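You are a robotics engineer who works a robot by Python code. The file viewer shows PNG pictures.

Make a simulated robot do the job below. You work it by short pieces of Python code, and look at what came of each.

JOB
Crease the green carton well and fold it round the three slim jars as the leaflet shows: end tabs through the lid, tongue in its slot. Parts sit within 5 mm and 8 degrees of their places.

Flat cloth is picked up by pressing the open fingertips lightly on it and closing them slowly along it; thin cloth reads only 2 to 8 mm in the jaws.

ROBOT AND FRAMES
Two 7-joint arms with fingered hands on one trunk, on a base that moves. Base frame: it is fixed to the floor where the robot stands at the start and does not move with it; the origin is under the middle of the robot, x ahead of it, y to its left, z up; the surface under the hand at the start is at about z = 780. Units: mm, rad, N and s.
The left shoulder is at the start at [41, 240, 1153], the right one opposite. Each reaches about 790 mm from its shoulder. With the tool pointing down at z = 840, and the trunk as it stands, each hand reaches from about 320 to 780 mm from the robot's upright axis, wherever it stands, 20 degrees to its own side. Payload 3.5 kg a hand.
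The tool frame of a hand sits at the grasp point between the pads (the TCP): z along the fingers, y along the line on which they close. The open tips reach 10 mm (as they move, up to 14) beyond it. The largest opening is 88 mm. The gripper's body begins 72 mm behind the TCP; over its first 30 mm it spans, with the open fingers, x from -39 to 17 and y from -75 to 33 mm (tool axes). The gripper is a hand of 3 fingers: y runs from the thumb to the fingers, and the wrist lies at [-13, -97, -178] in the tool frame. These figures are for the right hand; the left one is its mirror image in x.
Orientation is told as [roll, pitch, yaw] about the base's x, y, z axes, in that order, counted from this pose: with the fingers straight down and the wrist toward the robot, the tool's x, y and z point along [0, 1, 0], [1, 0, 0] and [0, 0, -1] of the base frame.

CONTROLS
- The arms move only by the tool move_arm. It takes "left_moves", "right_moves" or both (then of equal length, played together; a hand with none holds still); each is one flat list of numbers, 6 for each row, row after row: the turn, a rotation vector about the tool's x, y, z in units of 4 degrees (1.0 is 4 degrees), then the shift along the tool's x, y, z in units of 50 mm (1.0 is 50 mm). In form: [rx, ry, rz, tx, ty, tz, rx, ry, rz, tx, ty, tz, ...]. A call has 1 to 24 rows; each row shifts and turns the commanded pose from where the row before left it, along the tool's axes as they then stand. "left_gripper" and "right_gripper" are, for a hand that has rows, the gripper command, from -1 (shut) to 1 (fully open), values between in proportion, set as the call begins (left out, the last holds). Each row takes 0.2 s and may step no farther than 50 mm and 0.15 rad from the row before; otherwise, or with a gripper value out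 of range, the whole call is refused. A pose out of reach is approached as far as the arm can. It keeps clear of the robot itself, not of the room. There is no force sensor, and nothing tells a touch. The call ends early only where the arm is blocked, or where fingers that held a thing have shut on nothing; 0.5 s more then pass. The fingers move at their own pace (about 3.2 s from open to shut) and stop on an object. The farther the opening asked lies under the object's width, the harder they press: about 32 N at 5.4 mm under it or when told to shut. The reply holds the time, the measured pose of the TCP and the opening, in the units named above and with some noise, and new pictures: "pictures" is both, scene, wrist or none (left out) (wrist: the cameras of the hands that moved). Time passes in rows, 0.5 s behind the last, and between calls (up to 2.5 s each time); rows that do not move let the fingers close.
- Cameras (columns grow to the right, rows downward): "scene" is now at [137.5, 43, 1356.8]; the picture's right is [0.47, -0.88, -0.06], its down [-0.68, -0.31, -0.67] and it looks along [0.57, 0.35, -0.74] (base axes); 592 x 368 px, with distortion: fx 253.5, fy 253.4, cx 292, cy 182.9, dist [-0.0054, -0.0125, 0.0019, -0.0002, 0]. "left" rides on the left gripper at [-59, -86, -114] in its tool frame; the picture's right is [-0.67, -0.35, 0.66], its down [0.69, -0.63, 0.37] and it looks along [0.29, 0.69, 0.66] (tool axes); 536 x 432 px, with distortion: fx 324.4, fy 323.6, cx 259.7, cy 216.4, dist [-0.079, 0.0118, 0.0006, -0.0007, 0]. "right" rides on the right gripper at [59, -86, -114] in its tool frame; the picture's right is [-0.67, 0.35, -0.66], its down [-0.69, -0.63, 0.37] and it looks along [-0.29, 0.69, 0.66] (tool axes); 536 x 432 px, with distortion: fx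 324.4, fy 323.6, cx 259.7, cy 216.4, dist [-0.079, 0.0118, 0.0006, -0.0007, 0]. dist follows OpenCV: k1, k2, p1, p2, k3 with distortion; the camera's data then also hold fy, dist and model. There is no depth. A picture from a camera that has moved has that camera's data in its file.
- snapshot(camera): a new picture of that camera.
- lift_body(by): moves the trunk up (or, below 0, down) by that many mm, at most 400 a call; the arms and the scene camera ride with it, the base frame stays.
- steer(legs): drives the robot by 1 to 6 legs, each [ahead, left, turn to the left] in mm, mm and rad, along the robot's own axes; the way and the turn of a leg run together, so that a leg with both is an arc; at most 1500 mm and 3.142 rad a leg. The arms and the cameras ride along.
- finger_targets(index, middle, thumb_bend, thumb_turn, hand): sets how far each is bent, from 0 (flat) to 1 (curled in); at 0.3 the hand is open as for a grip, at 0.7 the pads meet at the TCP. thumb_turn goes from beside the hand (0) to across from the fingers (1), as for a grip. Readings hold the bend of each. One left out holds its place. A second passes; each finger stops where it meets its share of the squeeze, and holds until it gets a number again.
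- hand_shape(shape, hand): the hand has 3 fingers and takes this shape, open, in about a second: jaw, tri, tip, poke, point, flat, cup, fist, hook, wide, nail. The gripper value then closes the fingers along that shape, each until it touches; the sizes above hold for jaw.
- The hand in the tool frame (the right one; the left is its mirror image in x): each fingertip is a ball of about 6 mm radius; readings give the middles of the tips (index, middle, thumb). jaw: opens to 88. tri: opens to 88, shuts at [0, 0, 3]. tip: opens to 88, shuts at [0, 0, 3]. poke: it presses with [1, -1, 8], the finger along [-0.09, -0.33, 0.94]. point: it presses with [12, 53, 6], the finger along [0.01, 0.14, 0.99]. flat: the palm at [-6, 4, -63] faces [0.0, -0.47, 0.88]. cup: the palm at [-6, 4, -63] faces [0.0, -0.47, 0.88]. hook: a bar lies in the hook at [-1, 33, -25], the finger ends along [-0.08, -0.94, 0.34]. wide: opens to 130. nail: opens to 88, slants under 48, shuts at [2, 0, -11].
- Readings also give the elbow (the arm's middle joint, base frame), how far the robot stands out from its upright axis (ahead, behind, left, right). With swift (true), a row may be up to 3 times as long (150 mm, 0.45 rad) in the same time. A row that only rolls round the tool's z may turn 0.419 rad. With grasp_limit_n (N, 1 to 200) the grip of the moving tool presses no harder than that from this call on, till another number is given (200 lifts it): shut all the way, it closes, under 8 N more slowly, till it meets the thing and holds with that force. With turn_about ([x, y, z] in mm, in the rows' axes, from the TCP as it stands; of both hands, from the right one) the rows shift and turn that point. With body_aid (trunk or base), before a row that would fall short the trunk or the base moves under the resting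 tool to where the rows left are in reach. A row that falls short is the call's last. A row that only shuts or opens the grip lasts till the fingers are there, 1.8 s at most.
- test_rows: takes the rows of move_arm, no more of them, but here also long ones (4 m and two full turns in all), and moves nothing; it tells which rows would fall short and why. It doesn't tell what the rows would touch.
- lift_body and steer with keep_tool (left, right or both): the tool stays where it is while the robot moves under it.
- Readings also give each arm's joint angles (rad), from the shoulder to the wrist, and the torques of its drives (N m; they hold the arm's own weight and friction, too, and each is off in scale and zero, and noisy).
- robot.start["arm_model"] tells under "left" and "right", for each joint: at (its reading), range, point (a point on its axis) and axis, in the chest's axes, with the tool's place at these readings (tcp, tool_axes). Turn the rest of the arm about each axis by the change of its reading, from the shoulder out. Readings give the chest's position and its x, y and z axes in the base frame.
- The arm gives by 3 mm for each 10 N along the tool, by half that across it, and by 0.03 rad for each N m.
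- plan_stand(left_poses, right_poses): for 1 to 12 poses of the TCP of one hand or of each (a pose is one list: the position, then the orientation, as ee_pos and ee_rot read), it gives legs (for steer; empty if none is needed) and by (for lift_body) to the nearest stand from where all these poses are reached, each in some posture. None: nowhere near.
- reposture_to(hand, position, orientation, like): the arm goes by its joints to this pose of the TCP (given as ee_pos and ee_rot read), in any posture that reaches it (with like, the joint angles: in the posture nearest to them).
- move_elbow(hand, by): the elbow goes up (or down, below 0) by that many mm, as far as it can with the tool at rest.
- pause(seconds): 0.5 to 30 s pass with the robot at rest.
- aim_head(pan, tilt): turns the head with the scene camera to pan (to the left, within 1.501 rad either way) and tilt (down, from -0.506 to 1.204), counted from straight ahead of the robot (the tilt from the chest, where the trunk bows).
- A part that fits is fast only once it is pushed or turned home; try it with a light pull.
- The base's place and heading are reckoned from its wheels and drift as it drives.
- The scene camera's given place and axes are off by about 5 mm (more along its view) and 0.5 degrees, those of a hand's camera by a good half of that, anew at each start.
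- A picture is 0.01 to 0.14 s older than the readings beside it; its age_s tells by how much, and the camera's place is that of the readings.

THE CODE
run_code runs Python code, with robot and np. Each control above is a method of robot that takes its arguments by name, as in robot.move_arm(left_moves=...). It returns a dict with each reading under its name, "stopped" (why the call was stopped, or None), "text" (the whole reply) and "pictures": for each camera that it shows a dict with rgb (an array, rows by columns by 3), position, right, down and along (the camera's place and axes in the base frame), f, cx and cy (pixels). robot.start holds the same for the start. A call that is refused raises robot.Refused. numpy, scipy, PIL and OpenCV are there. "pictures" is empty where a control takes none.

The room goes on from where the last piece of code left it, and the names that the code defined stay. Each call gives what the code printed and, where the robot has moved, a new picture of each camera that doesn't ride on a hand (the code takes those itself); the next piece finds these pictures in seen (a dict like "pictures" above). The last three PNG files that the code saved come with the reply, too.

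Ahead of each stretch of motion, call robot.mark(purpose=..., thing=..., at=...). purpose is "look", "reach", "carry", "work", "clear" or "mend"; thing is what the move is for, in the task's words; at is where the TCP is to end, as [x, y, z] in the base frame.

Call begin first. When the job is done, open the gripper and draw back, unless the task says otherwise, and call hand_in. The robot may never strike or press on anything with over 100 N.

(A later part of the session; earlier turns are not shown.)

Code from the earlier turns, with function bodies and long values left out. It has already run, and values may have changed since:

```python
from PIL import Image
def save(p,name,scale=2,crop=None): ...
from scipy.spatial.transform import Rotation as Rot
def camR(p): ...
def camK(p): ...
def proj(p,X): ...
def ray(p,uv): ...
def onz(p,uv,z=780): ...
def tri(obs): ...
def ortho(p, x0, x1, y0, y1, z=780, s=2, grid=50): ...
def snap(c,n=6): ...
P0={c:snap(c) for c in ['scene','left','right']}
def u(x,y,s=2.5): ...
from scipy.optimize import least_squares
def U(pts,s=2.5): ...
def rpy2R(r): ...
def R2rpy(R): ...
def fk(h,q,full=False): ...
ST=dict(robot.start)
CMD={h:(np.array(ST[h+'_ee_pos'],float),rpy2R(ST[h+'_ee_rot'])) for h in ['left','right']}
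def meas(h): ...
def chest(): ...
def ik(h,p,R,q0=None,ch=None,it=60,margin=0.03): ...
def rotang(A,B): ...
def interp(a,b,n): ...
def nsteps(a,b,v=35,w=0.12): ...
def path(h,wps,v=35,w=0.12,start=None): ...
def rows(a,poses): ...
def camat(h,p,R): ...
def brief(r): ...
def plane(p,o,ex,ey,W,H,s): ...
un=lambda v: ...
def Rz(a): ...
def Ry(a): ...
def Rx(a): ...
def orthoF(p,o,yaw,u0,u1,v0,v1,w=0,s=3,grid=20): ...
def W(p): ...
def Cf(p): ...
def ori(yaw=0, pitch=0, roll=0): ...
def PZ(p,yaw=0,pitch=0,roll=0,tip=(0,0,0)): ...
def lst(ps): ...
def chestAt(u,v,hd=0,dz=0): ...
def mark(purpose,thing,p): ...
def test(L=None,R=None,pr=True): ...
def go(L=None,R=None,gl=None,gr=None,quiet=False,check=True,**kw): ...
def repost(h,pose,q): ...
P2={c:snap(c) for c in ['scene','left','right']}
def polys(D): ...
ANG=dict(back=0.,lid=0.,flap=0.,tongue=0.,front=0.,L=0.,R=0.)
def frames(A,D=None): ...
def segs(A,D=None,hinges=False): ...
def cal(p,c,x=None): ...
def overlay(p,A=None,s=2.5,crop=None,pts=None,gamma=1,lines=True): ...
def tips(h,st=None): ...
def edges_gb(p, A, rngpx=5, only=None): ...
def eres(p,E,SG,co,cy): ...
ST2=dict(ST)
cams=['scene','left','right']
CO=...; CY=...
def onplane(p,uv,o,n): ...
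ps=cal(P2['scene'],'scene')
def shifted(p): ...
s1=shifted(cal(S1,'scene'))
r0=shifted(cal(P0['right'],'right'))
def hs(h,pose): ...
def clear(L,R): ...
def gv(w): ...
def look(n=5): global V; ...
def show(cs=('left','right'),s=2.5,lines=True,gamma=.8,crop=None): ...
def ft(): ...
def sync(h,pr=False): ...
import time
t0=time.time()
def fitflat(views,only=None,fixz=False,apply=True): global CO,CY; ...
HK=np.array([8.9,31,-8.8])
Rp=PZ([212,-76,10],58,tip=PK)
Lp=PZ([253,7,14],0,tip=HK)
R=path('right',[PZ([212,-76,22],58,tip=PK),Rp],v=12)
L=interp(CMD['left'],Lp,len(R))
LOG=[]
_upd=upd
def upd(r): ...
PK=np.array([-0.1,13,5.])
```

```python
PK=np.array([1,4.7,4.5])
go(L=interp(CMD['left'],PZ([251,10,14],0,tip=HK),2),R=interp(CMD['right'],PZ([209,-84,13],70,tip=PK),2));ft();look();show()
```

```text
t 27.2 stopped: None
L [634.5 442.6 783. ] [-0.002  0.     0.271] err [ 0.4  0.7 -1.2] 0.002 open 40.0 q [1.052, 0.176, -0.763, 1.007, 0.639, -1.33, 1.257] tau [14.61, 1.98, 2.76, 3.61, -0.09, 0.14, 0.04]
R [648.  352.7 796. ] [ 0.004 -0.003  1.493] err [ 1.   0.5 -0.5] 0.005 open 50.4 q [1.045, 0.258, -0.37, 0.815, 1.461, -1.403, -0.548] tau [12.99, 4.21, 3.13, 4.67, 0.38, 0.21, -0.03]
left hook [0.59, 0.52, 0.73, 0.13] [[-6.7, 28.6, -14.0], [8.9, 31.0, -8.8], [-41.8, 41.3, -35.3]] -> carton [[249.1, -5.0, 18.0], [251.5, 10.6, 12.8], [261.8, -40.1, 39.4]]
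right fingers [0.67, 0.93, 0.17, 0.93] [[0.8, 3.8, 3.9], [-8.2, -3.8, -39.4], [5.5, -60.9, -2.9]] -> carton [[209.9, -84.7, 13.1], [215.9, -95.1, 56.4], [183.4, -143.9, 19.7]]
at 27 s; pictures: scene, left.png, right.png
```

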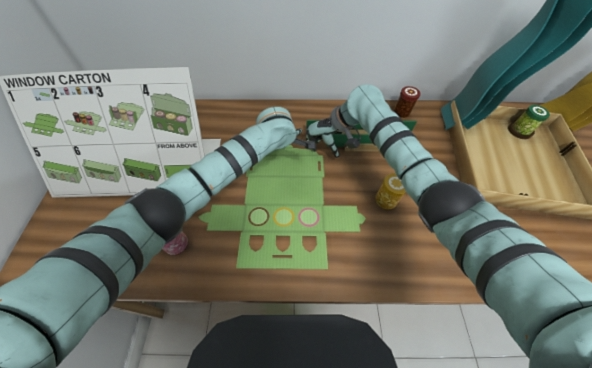

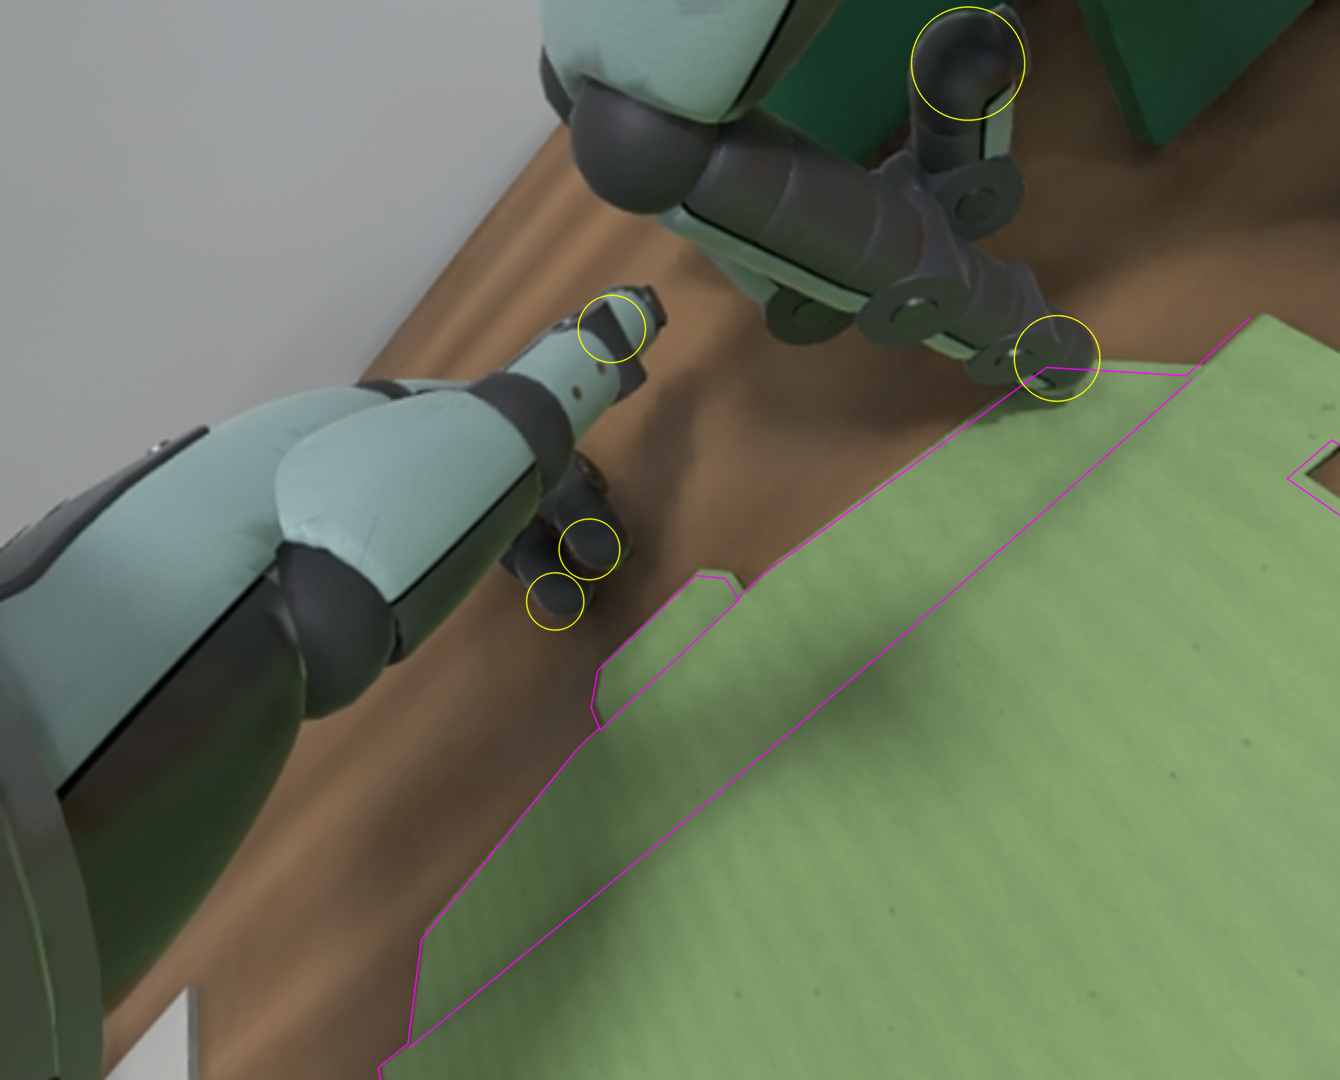

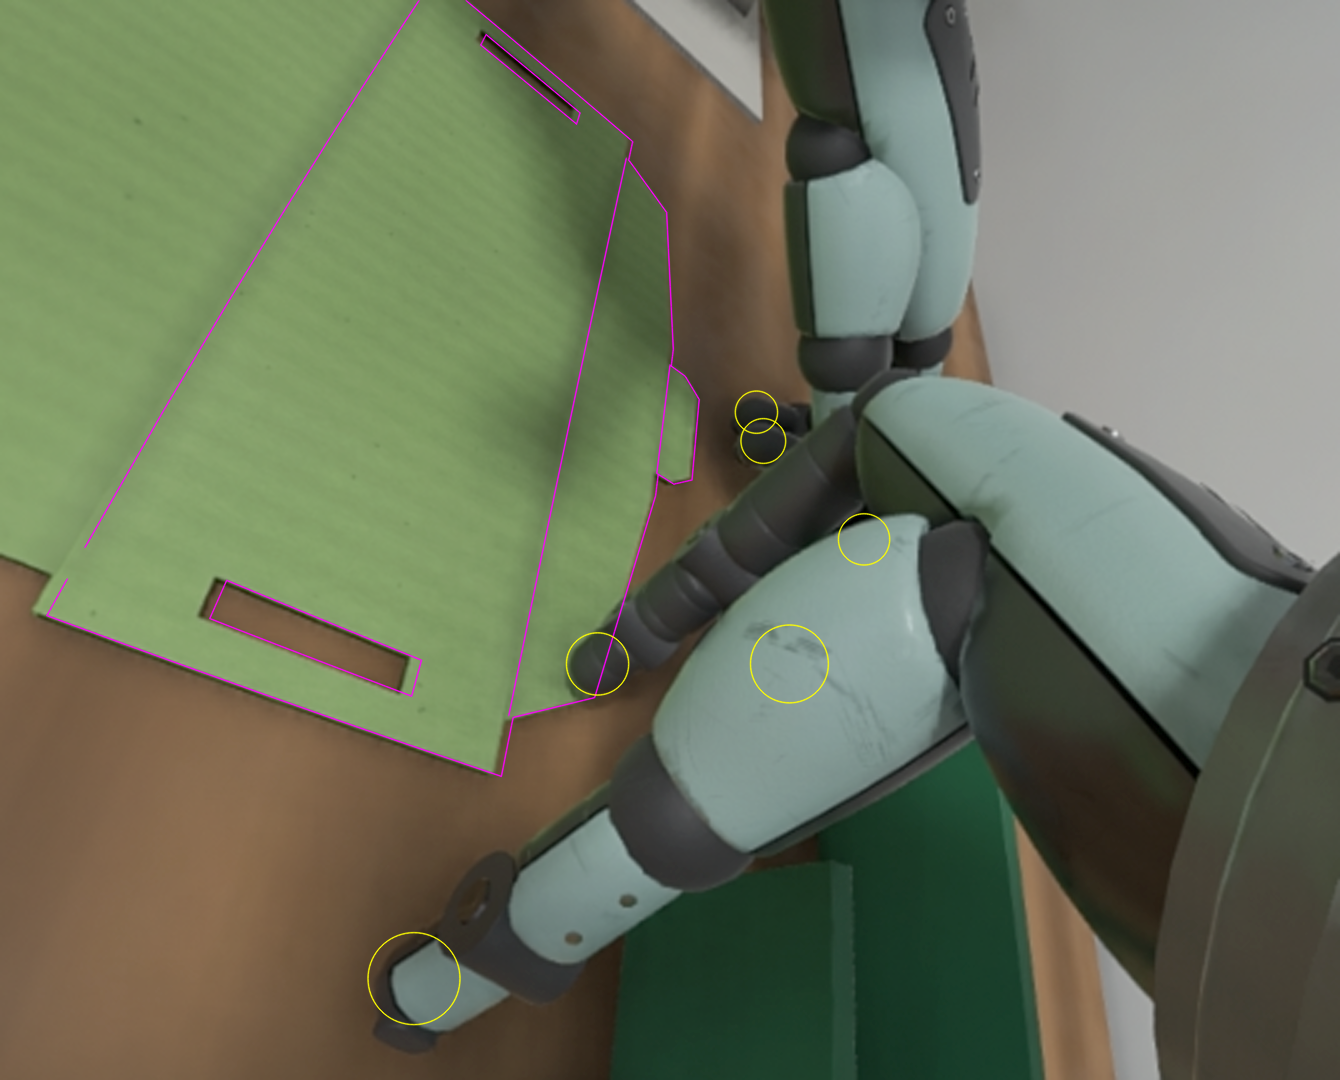

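```python
TARE={}
def tare(*hh):
    for h in hh or ('left','right'): TARE[h]=np.array(ST[h+'_joint torques'])
def force(h,tip=(0,0,0)):
    P,RR,pts,ax=fk(h,ST[h+'_joint angles'],True);P=P+RR@np.array(tip,float);c,C=chest()
    J=np.cross(ax,P-pts)/1000;w=1/np.array([.5,.5,.4,.3,.08,.08,.05])
    F=np.linalg.lstsq(J*w[:,None],-(np.array(ST[h+'_joint torques'])-TARE[h])*w,rcond=None)[0]
    return ((C@F)@Rz(CY)).round(1)
def rep():
    ft();print('F on L',force('left',ST['left_fingertips'][1]),'on R',force('right',ST['right_fingertips'][0]))
tare();PK=np.array([.8,3.8,3.9])
mark('work','tongue of the green carton',PZ([250,10,7.5],0,tip=HK)[0])
go(L=interp(CMD['left'],PZ([250,10,7.5],0,tip=HK),3),R=interp(CMD['right'],PZ([209,-84,5],70,tip=PK),3));rep()
def zoom(X,half=45,s=8,cs=('left','right'),lines=False,gamma=.6,name='z.png'):
    ims=[]
    for c in cs:
        uv=proj(V[c],W(X))[0];H_,W_=V[c]['rgb'].shape[:2]
        x=int(np.clip(uv[0],half,W_-half));y=int(np.clip(uv[1],half,H_-half))
        ims.append(overlay(V[c],s=s,crop=(x-half,y-half,x+half,y+half),gamma=gamma,lines=lines))
    Image.fromarray(np.hstack(ims)).save(name)
look();zoom([240,5,5])
```

```text
t 28.1 stopped: None
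L [633.2 440.4 777.6] [-0.002  0.     0.271] err [ 0.  -1.3 -0.1] 0.002 open 40.0 q [1.051, 0.171, -0.77, 0.986, 0.628, -1.306, 1.251] tau [14.61, 1.48, 2.62, 3.22, -0.15, 0.23, 0.02]
R [647.3 353.4 792.4] [ 0.002 -0.006  1.495] err [0.4 0.3 4.5] 0.007 open 50.2 q [1.045, 0.25, -0.368, 0.792, 1.457, -1.384, -0.571] tau [8.91, 2.93, 1.41, 1.68, -0.22, -0.67, -0.15]
left hook [0.59, 0.52, 0.73, 0.13] [[-6.7, 28.6, -14.0], [8.9, 31.0, -8.8], [-41.8, 41.3, -35.3]] -> carton [[247.3, -6.8, 12.6], [249.7, 8.8, 7.4], [260.0, -41.9, 34.0]]
right fingers [0.68, 0.93, 0.15, 0.94] [[0.8, 3.8, 3.9], [-8.2, -3.8, -39.4], [5.5, -60.9, -2.9]] -> carton [[209.5, -83.8, 9.5], [215.3, -94.3, 52.8], [183.0, -143.1, 15.9]]
F on L [-1.7  0.5  1.3] on R [1.7 0.1 8.3]
at 28 s; pictures: scene, z.png
```

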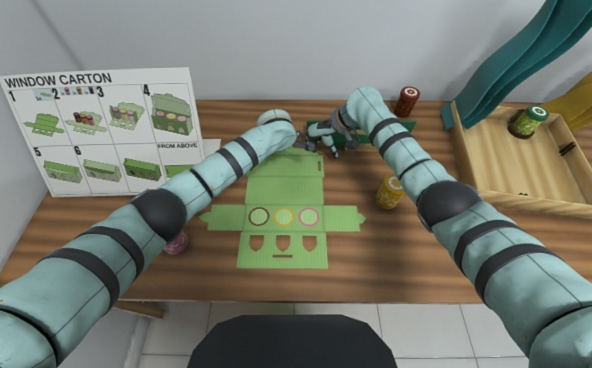

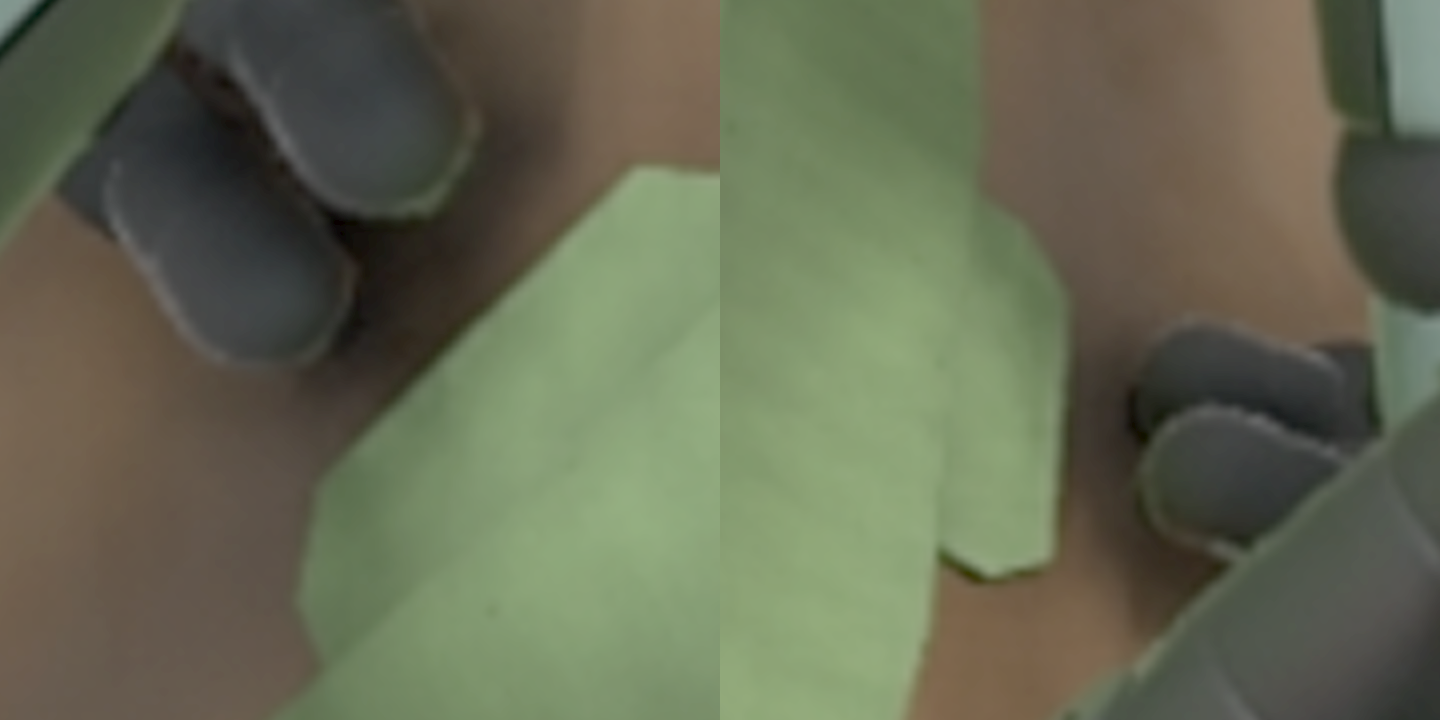

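```python
def LH(u,z,v=10,yaw=0,pitch=0,roll=0): return PZ([u,v,z],yaw,pitch,roll,tip=HK)
go(L=[LH(248,6),LH(245,5.8),LH(243,5.8),LH(241,5.8)],R=[PZ([209,-84,3.5],70,tip=PK)]);rep()
look();zoom([240,5,5]);show(('left',))
```

```text
t 29.3 stopped: None
L [623.6 439.  776.4] [-0.001 -0.004  0.271] err [-0.9 -0.2  0.4] 0.004 open 40.0 q [1.021, 0.183, -0.768, 1.047, 0.62, -1.34, 1.274] tau [12.59, 0.75, 1.59, 2.03, 0.24, 0.02, -0.02]
R [648.  353.8 792.4] [ 0.003 -0.006  1.495] err [1.1 0.7 6. ] 0.007 open 49.3 q [1.049, 0.248, -0.367, 0.785, 1.457, -1.381, -0.578] tau [7.04, 3.35, 0.43, 1.11, -0.47, -0.93, -0.12]
left hook [0.59, 0.52, 0.73, 0.13] [[-6.7, 28.6, -14.0], [8.9, 31.0, -8.8], [-41.8, 41.3, -35.3]] -> carton [[237.6, -5.6, 11.5], [240.0, 10.0, 6.3], [250.2, -40.7, 32.9]]
right fingers [0.69, 0.93, 0.13, 0.94] [[0.8, 2.5, 2.7], [-8.2, -3.8, -39.4], [5.5, -60.9, -2.9]] -> carton [[209.8, -84.9, 10.7], [216.1, -94.1, 52.8], [183.8, -142.9, 16.0]]
F on L [-0.7  0.4  4.8] on R [ 2.3  0.5 10.7]
at 29 s; pictures: scene, z.png, left.png
```

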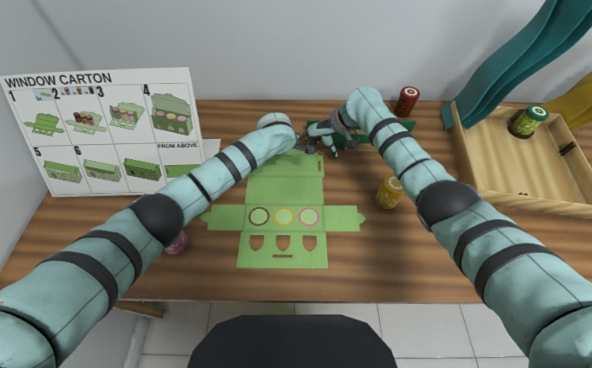

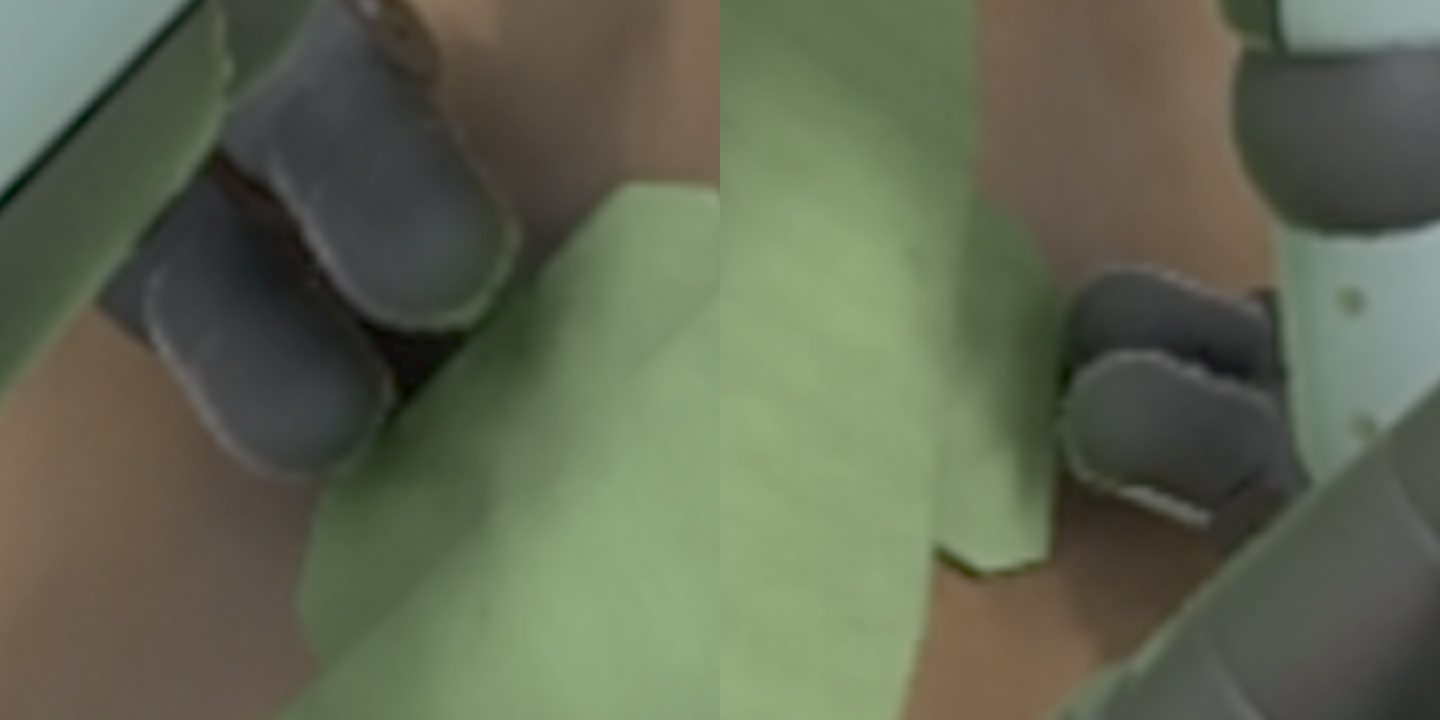

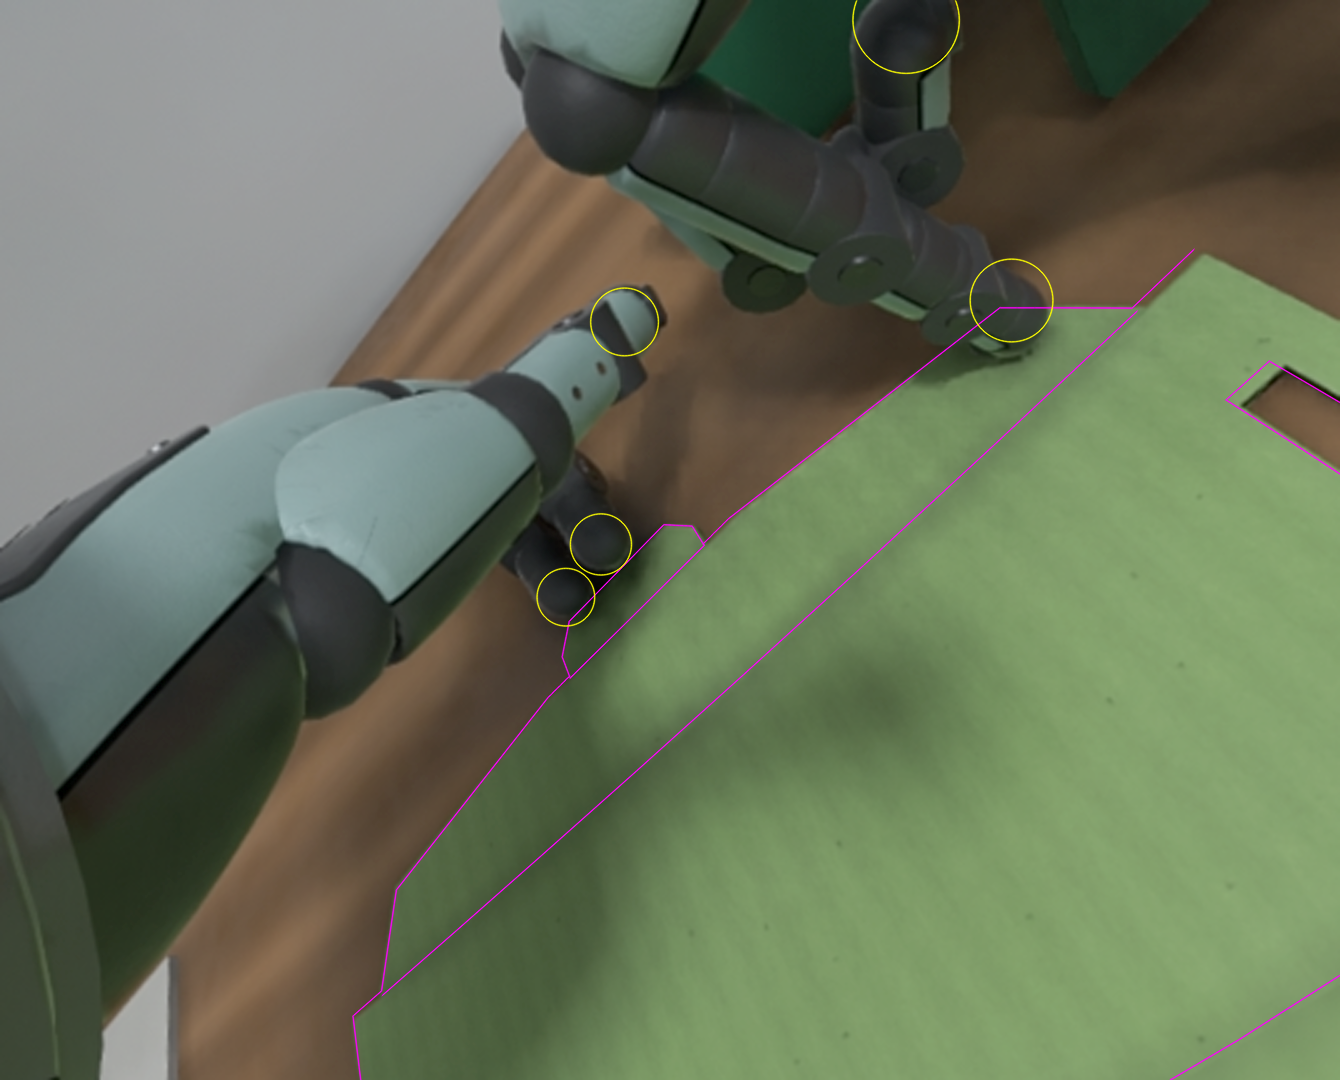

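```python
go(L=[LH(239.8,5.8),LH(239.3,8),LH(238.4,10.5),LH(237.2,12.5)]);rep()
look();zoom([236,5,5]);show(('left',))
```

```text
t 31.1 stopped: None
L [621.4 438.4 782.6] [-0.002  0.001  0.27 ] err [ 0.6  0.2 -0.1] 0.003 open 40.0 q [1.012, 0.187, -0.757, 1.086, 0.628, -1.381, 1.286] tau [14.79, 1.28, 2.53, 3.58, -0.19, 0.18, 0.03]
R [647.8 354.  792.3] [ 0.003 -0.006  1.495] err [0.9 0.9 5.9] 0.007 open 49.0 q [1.049, 0.248, -0.367, 0.787, 1.457, -1.381, -0.576] tau [7.42, 3.93, 0.74, 1.55, -0.62, -0.84, -0.11]
left hook [0.59, 0.53, 0.73, 0.13] [[-6.7, 28.6, -14.0], [8.9, 31.0, -8.8], [-41.8, 41.3, -35.3]] -> carton [[235.4, -5.6, 17.6], [237.8, 10.0, 12.4], [248.0, -40.7, 38.9]]
right fingers [0.69, 0.93, 0.12, 0.94] [[0.8, 2.5, 2.7], [-8.2, -3.8, -39.4], [5.5, -60.9, -2.9]] -> carton [[209.7, -84.6, 10.6], [216.0, -93.9, 52.7], [183.6, -142.7, 15.9]]
F on L [-0.6  0.2  0. ] on R [1.4 1.3 9.8]
at 31 s; pictures: scene, z.png, left.png
```

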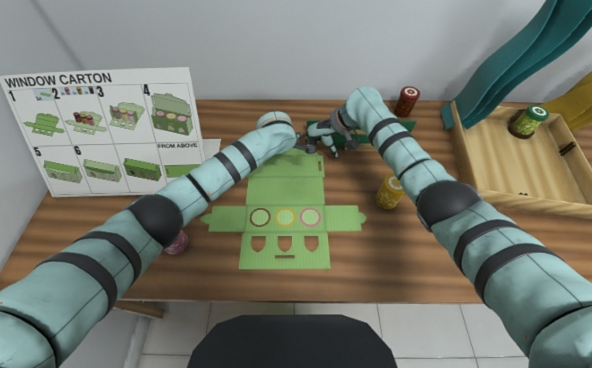

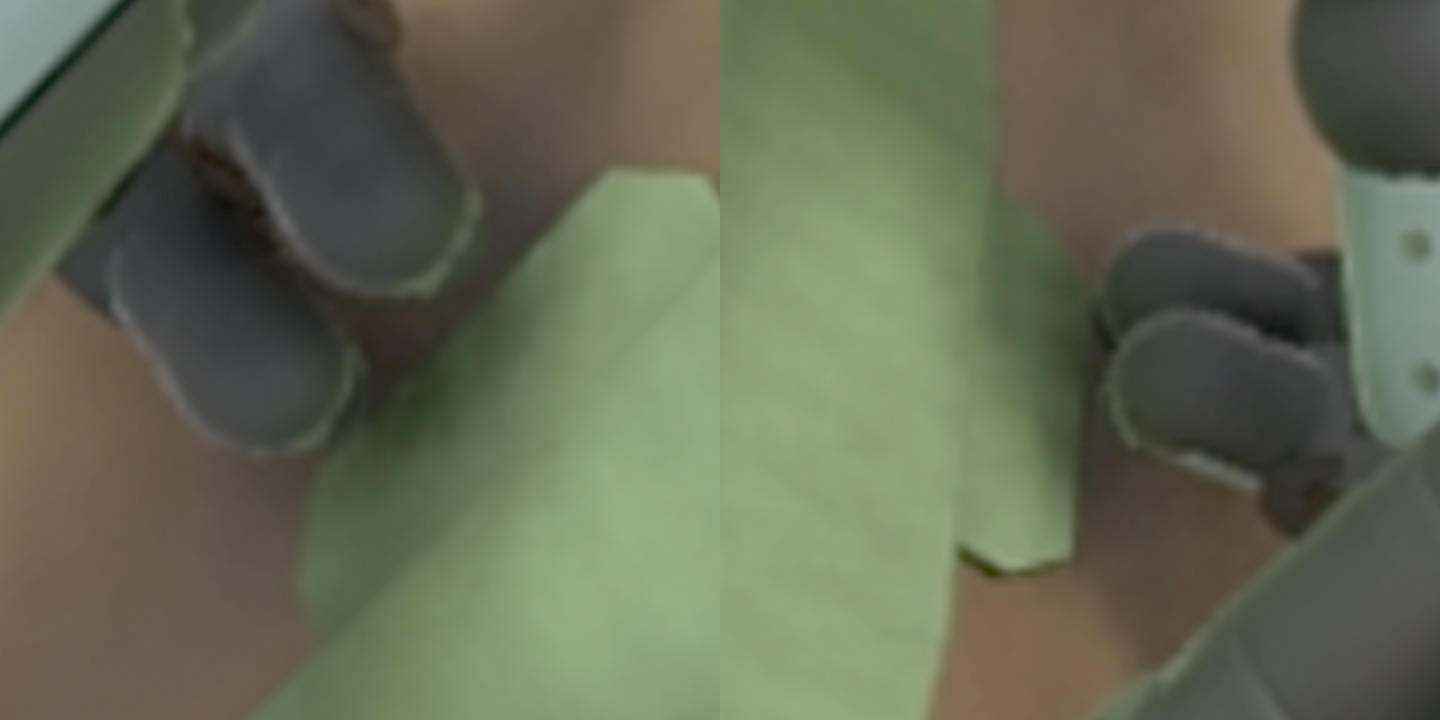

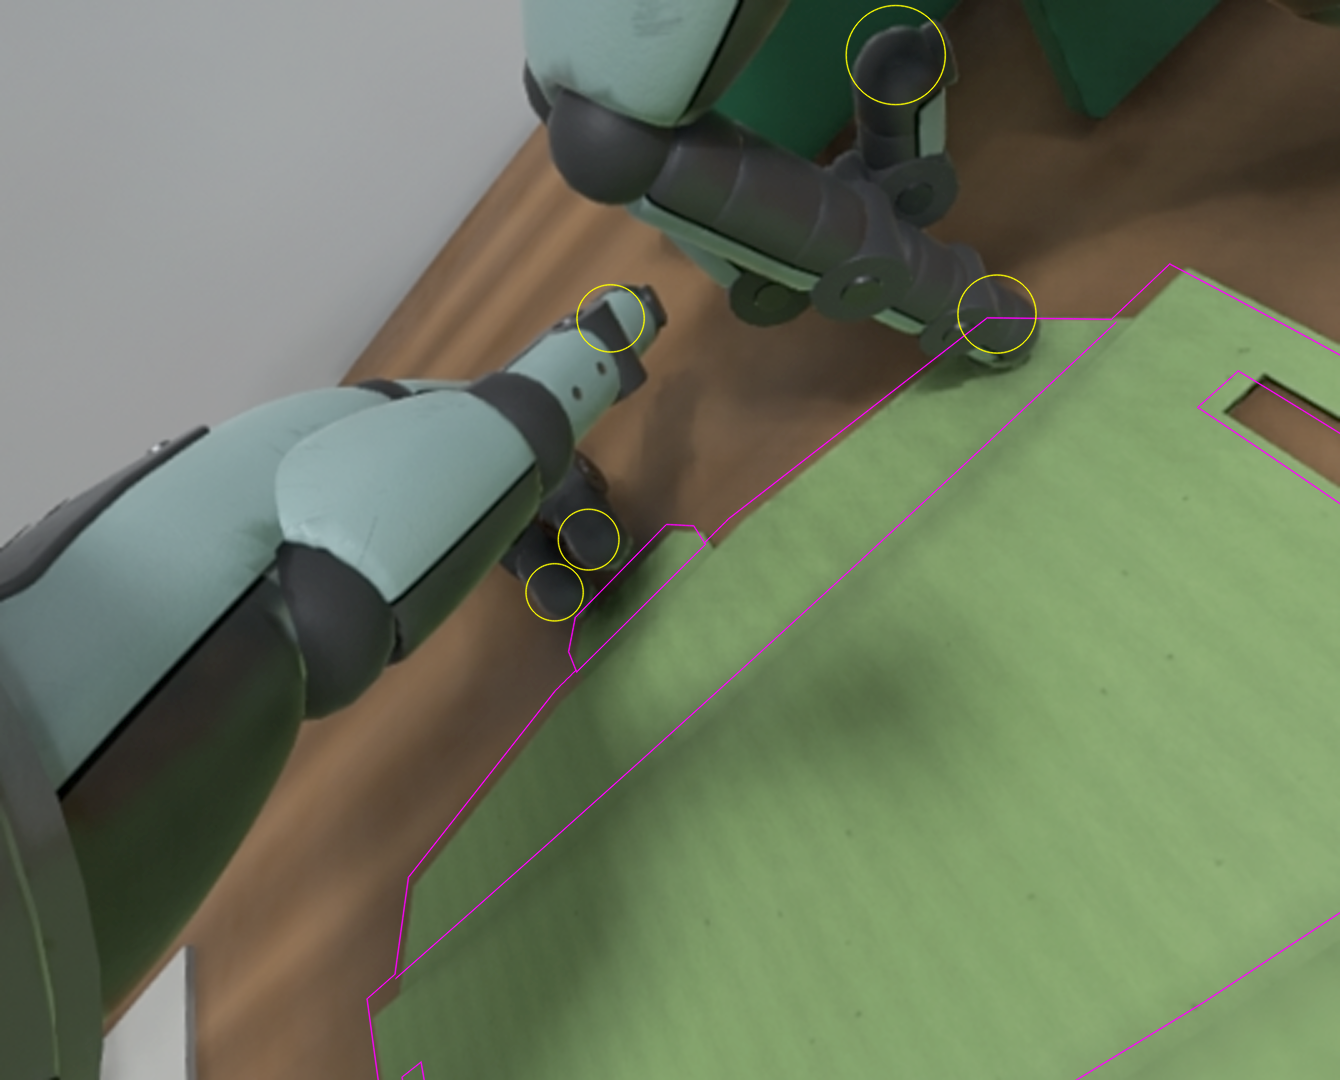

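```python
look(12)
fitflat([V['left'],V['right'],V['scene']],fixz=True)
a=overlay(V['right'],s=20,crop=(180,0,240,45),gamma=.5,lines=False)
Image.fromarray(a).save('a.png')
zoom([234,-19,1],half=18,s=20,gamma=.5)
zoom([209,-84,5],half=30,s=12,gamma=.5,name='z2.png')
print(Cf(V['right']['position']),Cf(V['left']['position']))
```

```text
fit n [22, 47, 225] rms 0.68 shift [-1.7 -2.9  0. ] deg 1.09 [421.672 378.54  779.001]
[ 127.786 -147.95   128.13 ] [121.042 -58.645 116.025]
at 31 s; pictures: a.png, z.png, z2.png
```

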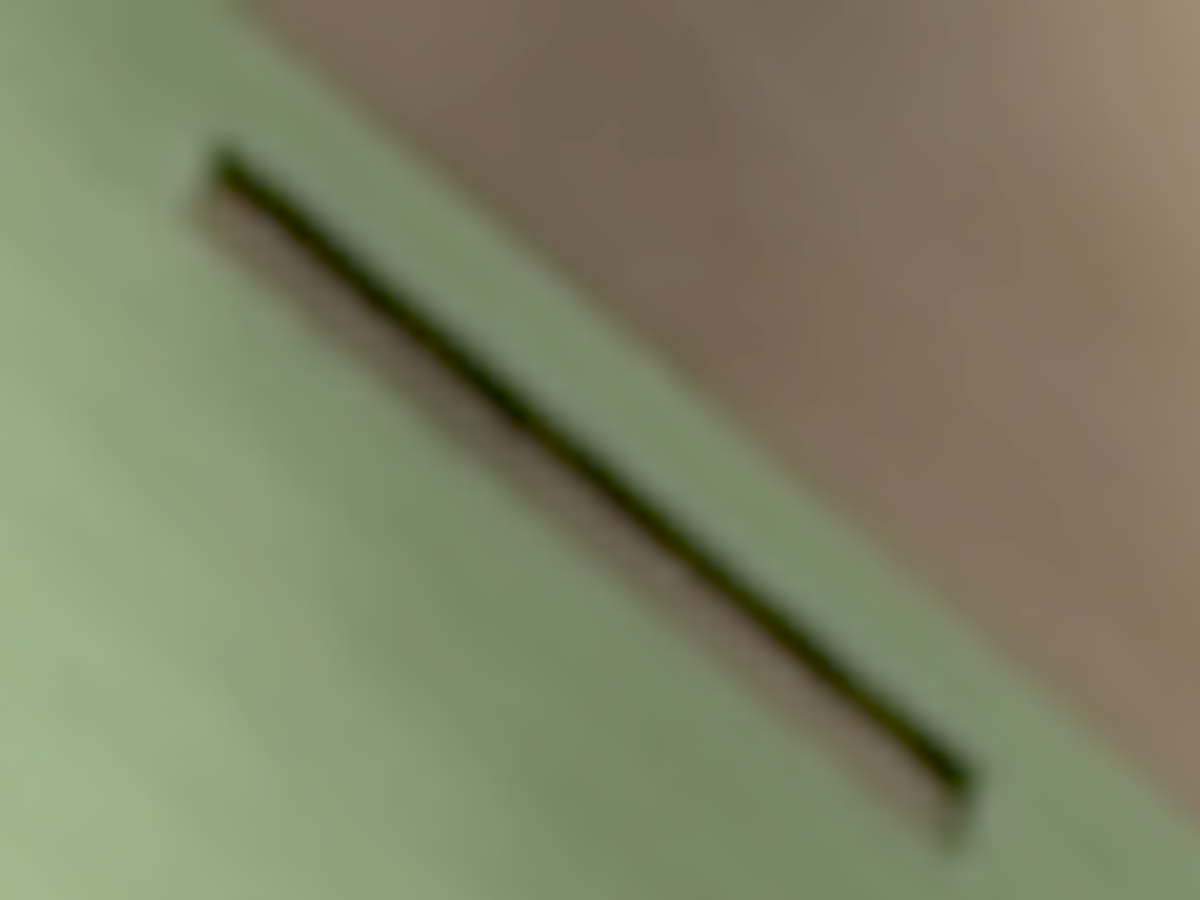

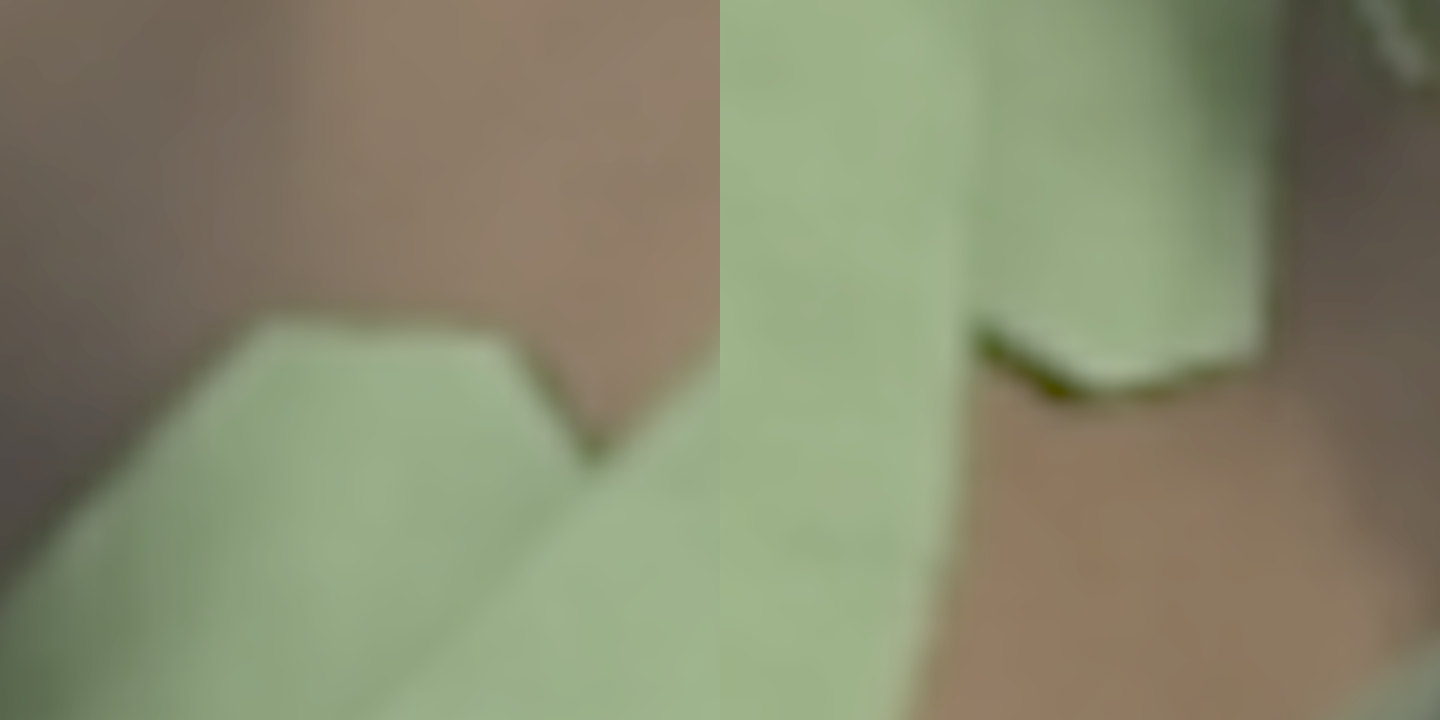

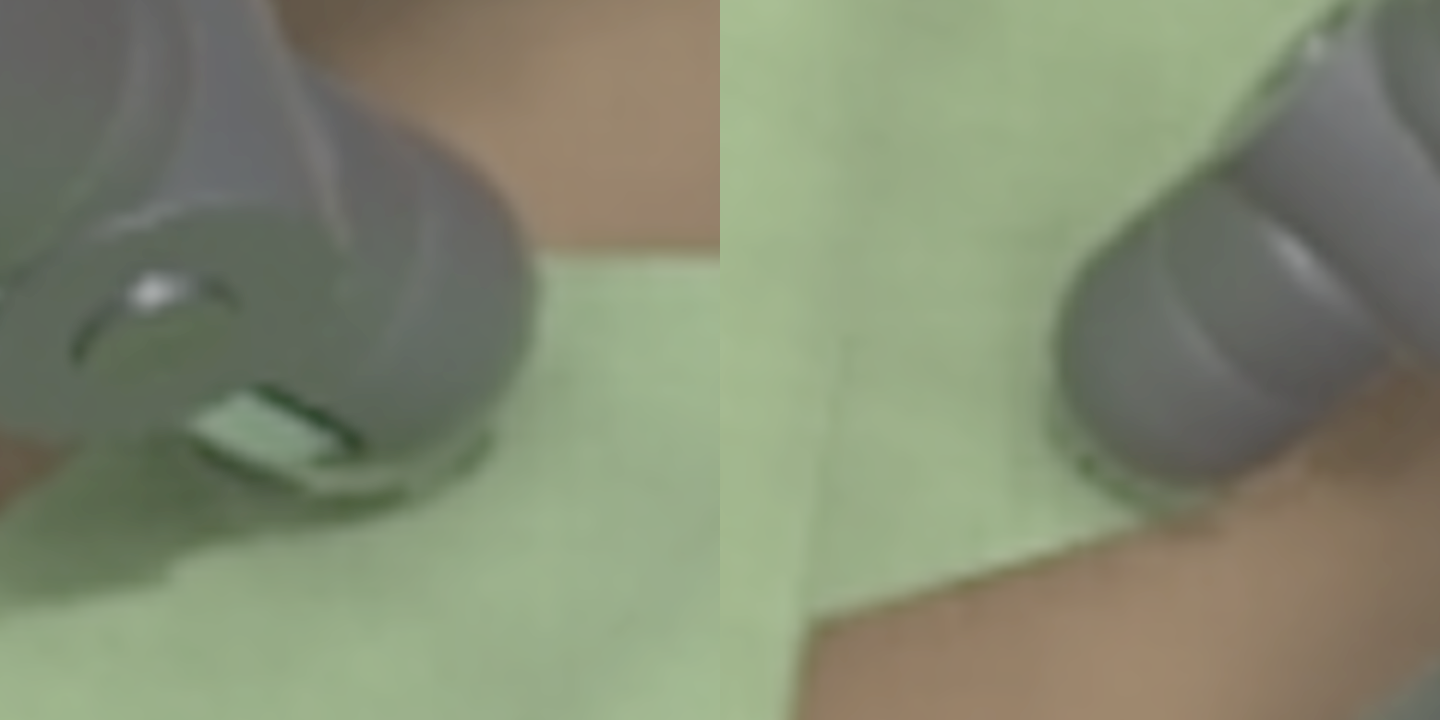

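```python
def zpx(c,X,half,s,pts):
    uv=proj(V[c],W(X))[0];H_,W_=V[c]['rgb'].shape[:2]
    x=int(np.clip(uv[0],half,W_-half));y=int(np.clip(uv[1],half,H_-half))
    return U(pts,s)+[x-half,y-half]
a=zpx('left',[234,-19,1],18,20,[(262,320),(507,336),(597,462)]);b=zpx('right',[234,-19,1],18,20,[(1265-720,352),(1085-720,388),(978-720,325)])
for i in range(3):
    X,e=tri([(V['left'],a[i]),(V['right'],b[i])]);print(Cf(X),e,Cf(onz(V['left'],a[i],780.5)),Cf(onz(V['right'],b[i],780.5)))
E_=onz(ps,U([(60,739),(400,750),(730,755),(1100,757),(1420,757)]),779);print(Cf(E_))
zoom([234,0,1],half=45,s=8,lines=True)
save(P2['scene'],'a.png',5,(150,270,440,368))
```

```text
[236.601 -18.046   4.477] [2.1, 1.7] [[238.118 -17.392   1.499]] [[240.678 -13.927   1.499]]
[229.781 -23.276   4.253] [1.6, 1.2] [[231.366 -22.685   1.499]] [[233.064 -19.832   1.499]]
[225.28  -23.214   3.925] [2.1, 1.6] [[226.173 -22.793   1.499]] [[228.458 -19.945   1.499]]
[[-176.249  556.359   -0.001]
 [-182.944  257.457   -0.001]
 [-189.088  -16.241   -0.001]
 [-194.787 -322.019   -0.001]
 [-203.752 -600.361   -0.001]]
at 31 s; pictures: z.png, a.png
```

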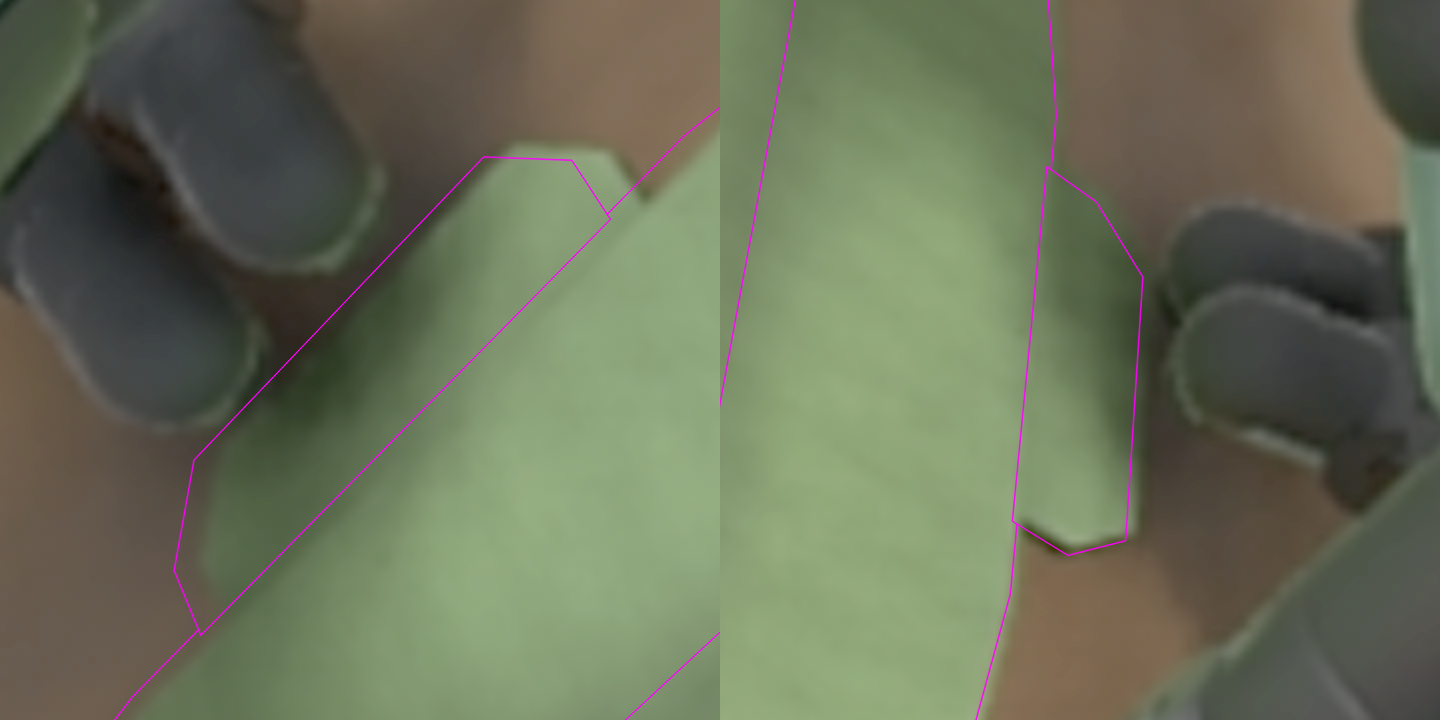

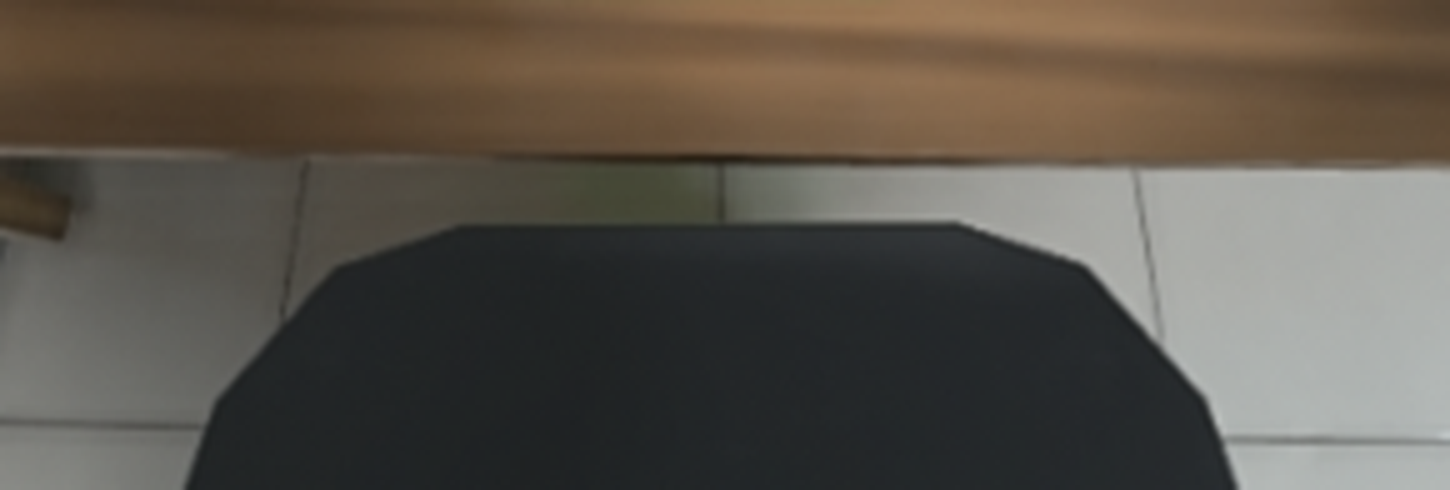

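```python
def smooth(h,wps,v=35,w=0.12,start=None,n=None,blend=2):
    # resample a polyline of poses at even pace with eased ends and rounded corners
    a=start or CMD[h];P=[a]+list(wps)
    d=np.array([max(np.linalg.norm(P[i+1][0]-P[i][0])/v,rotang(P[i][1],P[i+1][1])/w,1e-6) for i in range(len(P)-1)]);S=np.r_[0,np.cumsum(d)]
    n=n or max(1,int(np.ceil(S[-1]+(1 if S[-1]>1.5 else 0))))
    wt=np.ones(n)
    if n>=3: wt[0]=wt[-1]=.5
    out=[]
    for s in np.cumsum(wt)/wt.sum()*S[-1]:
        i=min(np.searchsorted(S,s,side='right')-1,len(d)-1);f=(s-S[i])/d[i]
        rv=Rot.from_matrix(P[i][1].T@P[i+1][1]).as_rotvec()
        out.append((P[i][0]+(P[i+1][0]-P[i][0])*f,P[i][1]@Rot.from_rotvec(rv*f).as_matrix()))
    return out
def both(Lw,Rw,v=35,w=.12):
    n=max(len(smooth('left',Lw,v,w)),len(smooth('right',Rw,v,w)))
    return smooth('left',Lw,v,w,n=n),smooth('right',Rw,v,w,n=n)
def off(h,d,pose=None):
    p,R=pose or CMD[h];return (p+Rz(CY)@np.array(d,float),R)
JAR={'yellow':tri([(ps,U((992,455))),(s1,U((862,481))),(r0,U((198,384)))])[0],'pink':tri([(ps,U((403,573))),(s1,U((358,505)))])[0],'red':tri([(ps,U((1027,228))),(s1,U((973,299))),(r0,U((564,183)))])[0]}
EDGE=E_.copy()
L,R=both([off('left',[-3,3,25]),PZ([165,125,70],-35)],[off('right',[-3,0,28]),PZ([160,-150,80],85)])
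print(clear(L,R),Cf(hs('right',R[-1])).round())
mark('mend','green carton',L[-1][0])
go(L,R,quiet=True)
upd(robot.hand_shape(shape='flat',hand='left'));upd(robot.hand_shape(shape='flat',hand='right'))
mark('reach','green carton',W([35,125,70]))
r=upd(robot.steer(legs=[[-130,0,0]]));print(r['stopped'],ST['robot x, y, heading'],Cf(ST['robot x, y, heading'][:2]+[0]))
for h in CMD: CMD[h]=sync(h)
brief(r);ft();look();show(cams)
```

```text
(29.2, 0, [13, 14]) [[ 164. -248.  258.]
 [ 167. -217.  217.]
 [ 162. -190.  188.]
 [ 163. -165.  170.]
 [ 164. -142.  156.]
 [ 155. -178.  152.]
 [ 155. -188.  128.]
 [ 156. -196.  102.]
 [  88. -240.  204.]
 [ 118. -232.  212.]
 [ 105. -261.  230.]
 [ 157. -120.  132.]
 [ 175. -119.  134.]
 [ 158. -108.  108.]
 [ 175. -103.  110.]]
None [-90.4, 210.9, 0.279] [-538.638  -13.777 -779.001]
t 36.4 stopped: None
L [418.2 510.4 850.1] [ 0.007 -0.002 -0.318] err [-1.1  1.1  0.6] 0.001 open 0.0 q [0.848, 0.702, -0.641, 1.6, 1.236, -1.316, 0.539] tau [13.38, 4.69, 4.38, 2.23, 0.09, 0.46, 0.03]
R [490.8 243.4 860.4] [-0.004  0.003  1.771] err [-2.3  0.7  1.2] 0.001 open 80.6 q [0.944, 0.464, -0.337, 1.196, 1.81, -1.827, -0.463] tau [12.65, 5.02, 4.38, 4.08, 0.38, 0.34, -0.04]
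left flat [0.0, 0.0, 0.7, 0.0] [[-10.4, 80.7, -21.2], [8.5, 89.2, -15.3], [-33.5, 46.2, -38.2]] -> carton [[94.6, 72.5, 92.4], [112.4, 83.2, 86.6], [53.0, 73.2, 109.2]]
right flat [0.0, 0.0, 0.7, 0.0] [[10.2, 81.3, -20.2], [-8.0, 90.0, -17.1], [33.8, 46.5, -38.8]] -> carton [[24.6, -67.3, 101.3], [43.5, -60.3, 98.3], [-2.1, -99.8, 119.9]]
at 36 s; pictures: scene, scene.png, left.png, right.png
```

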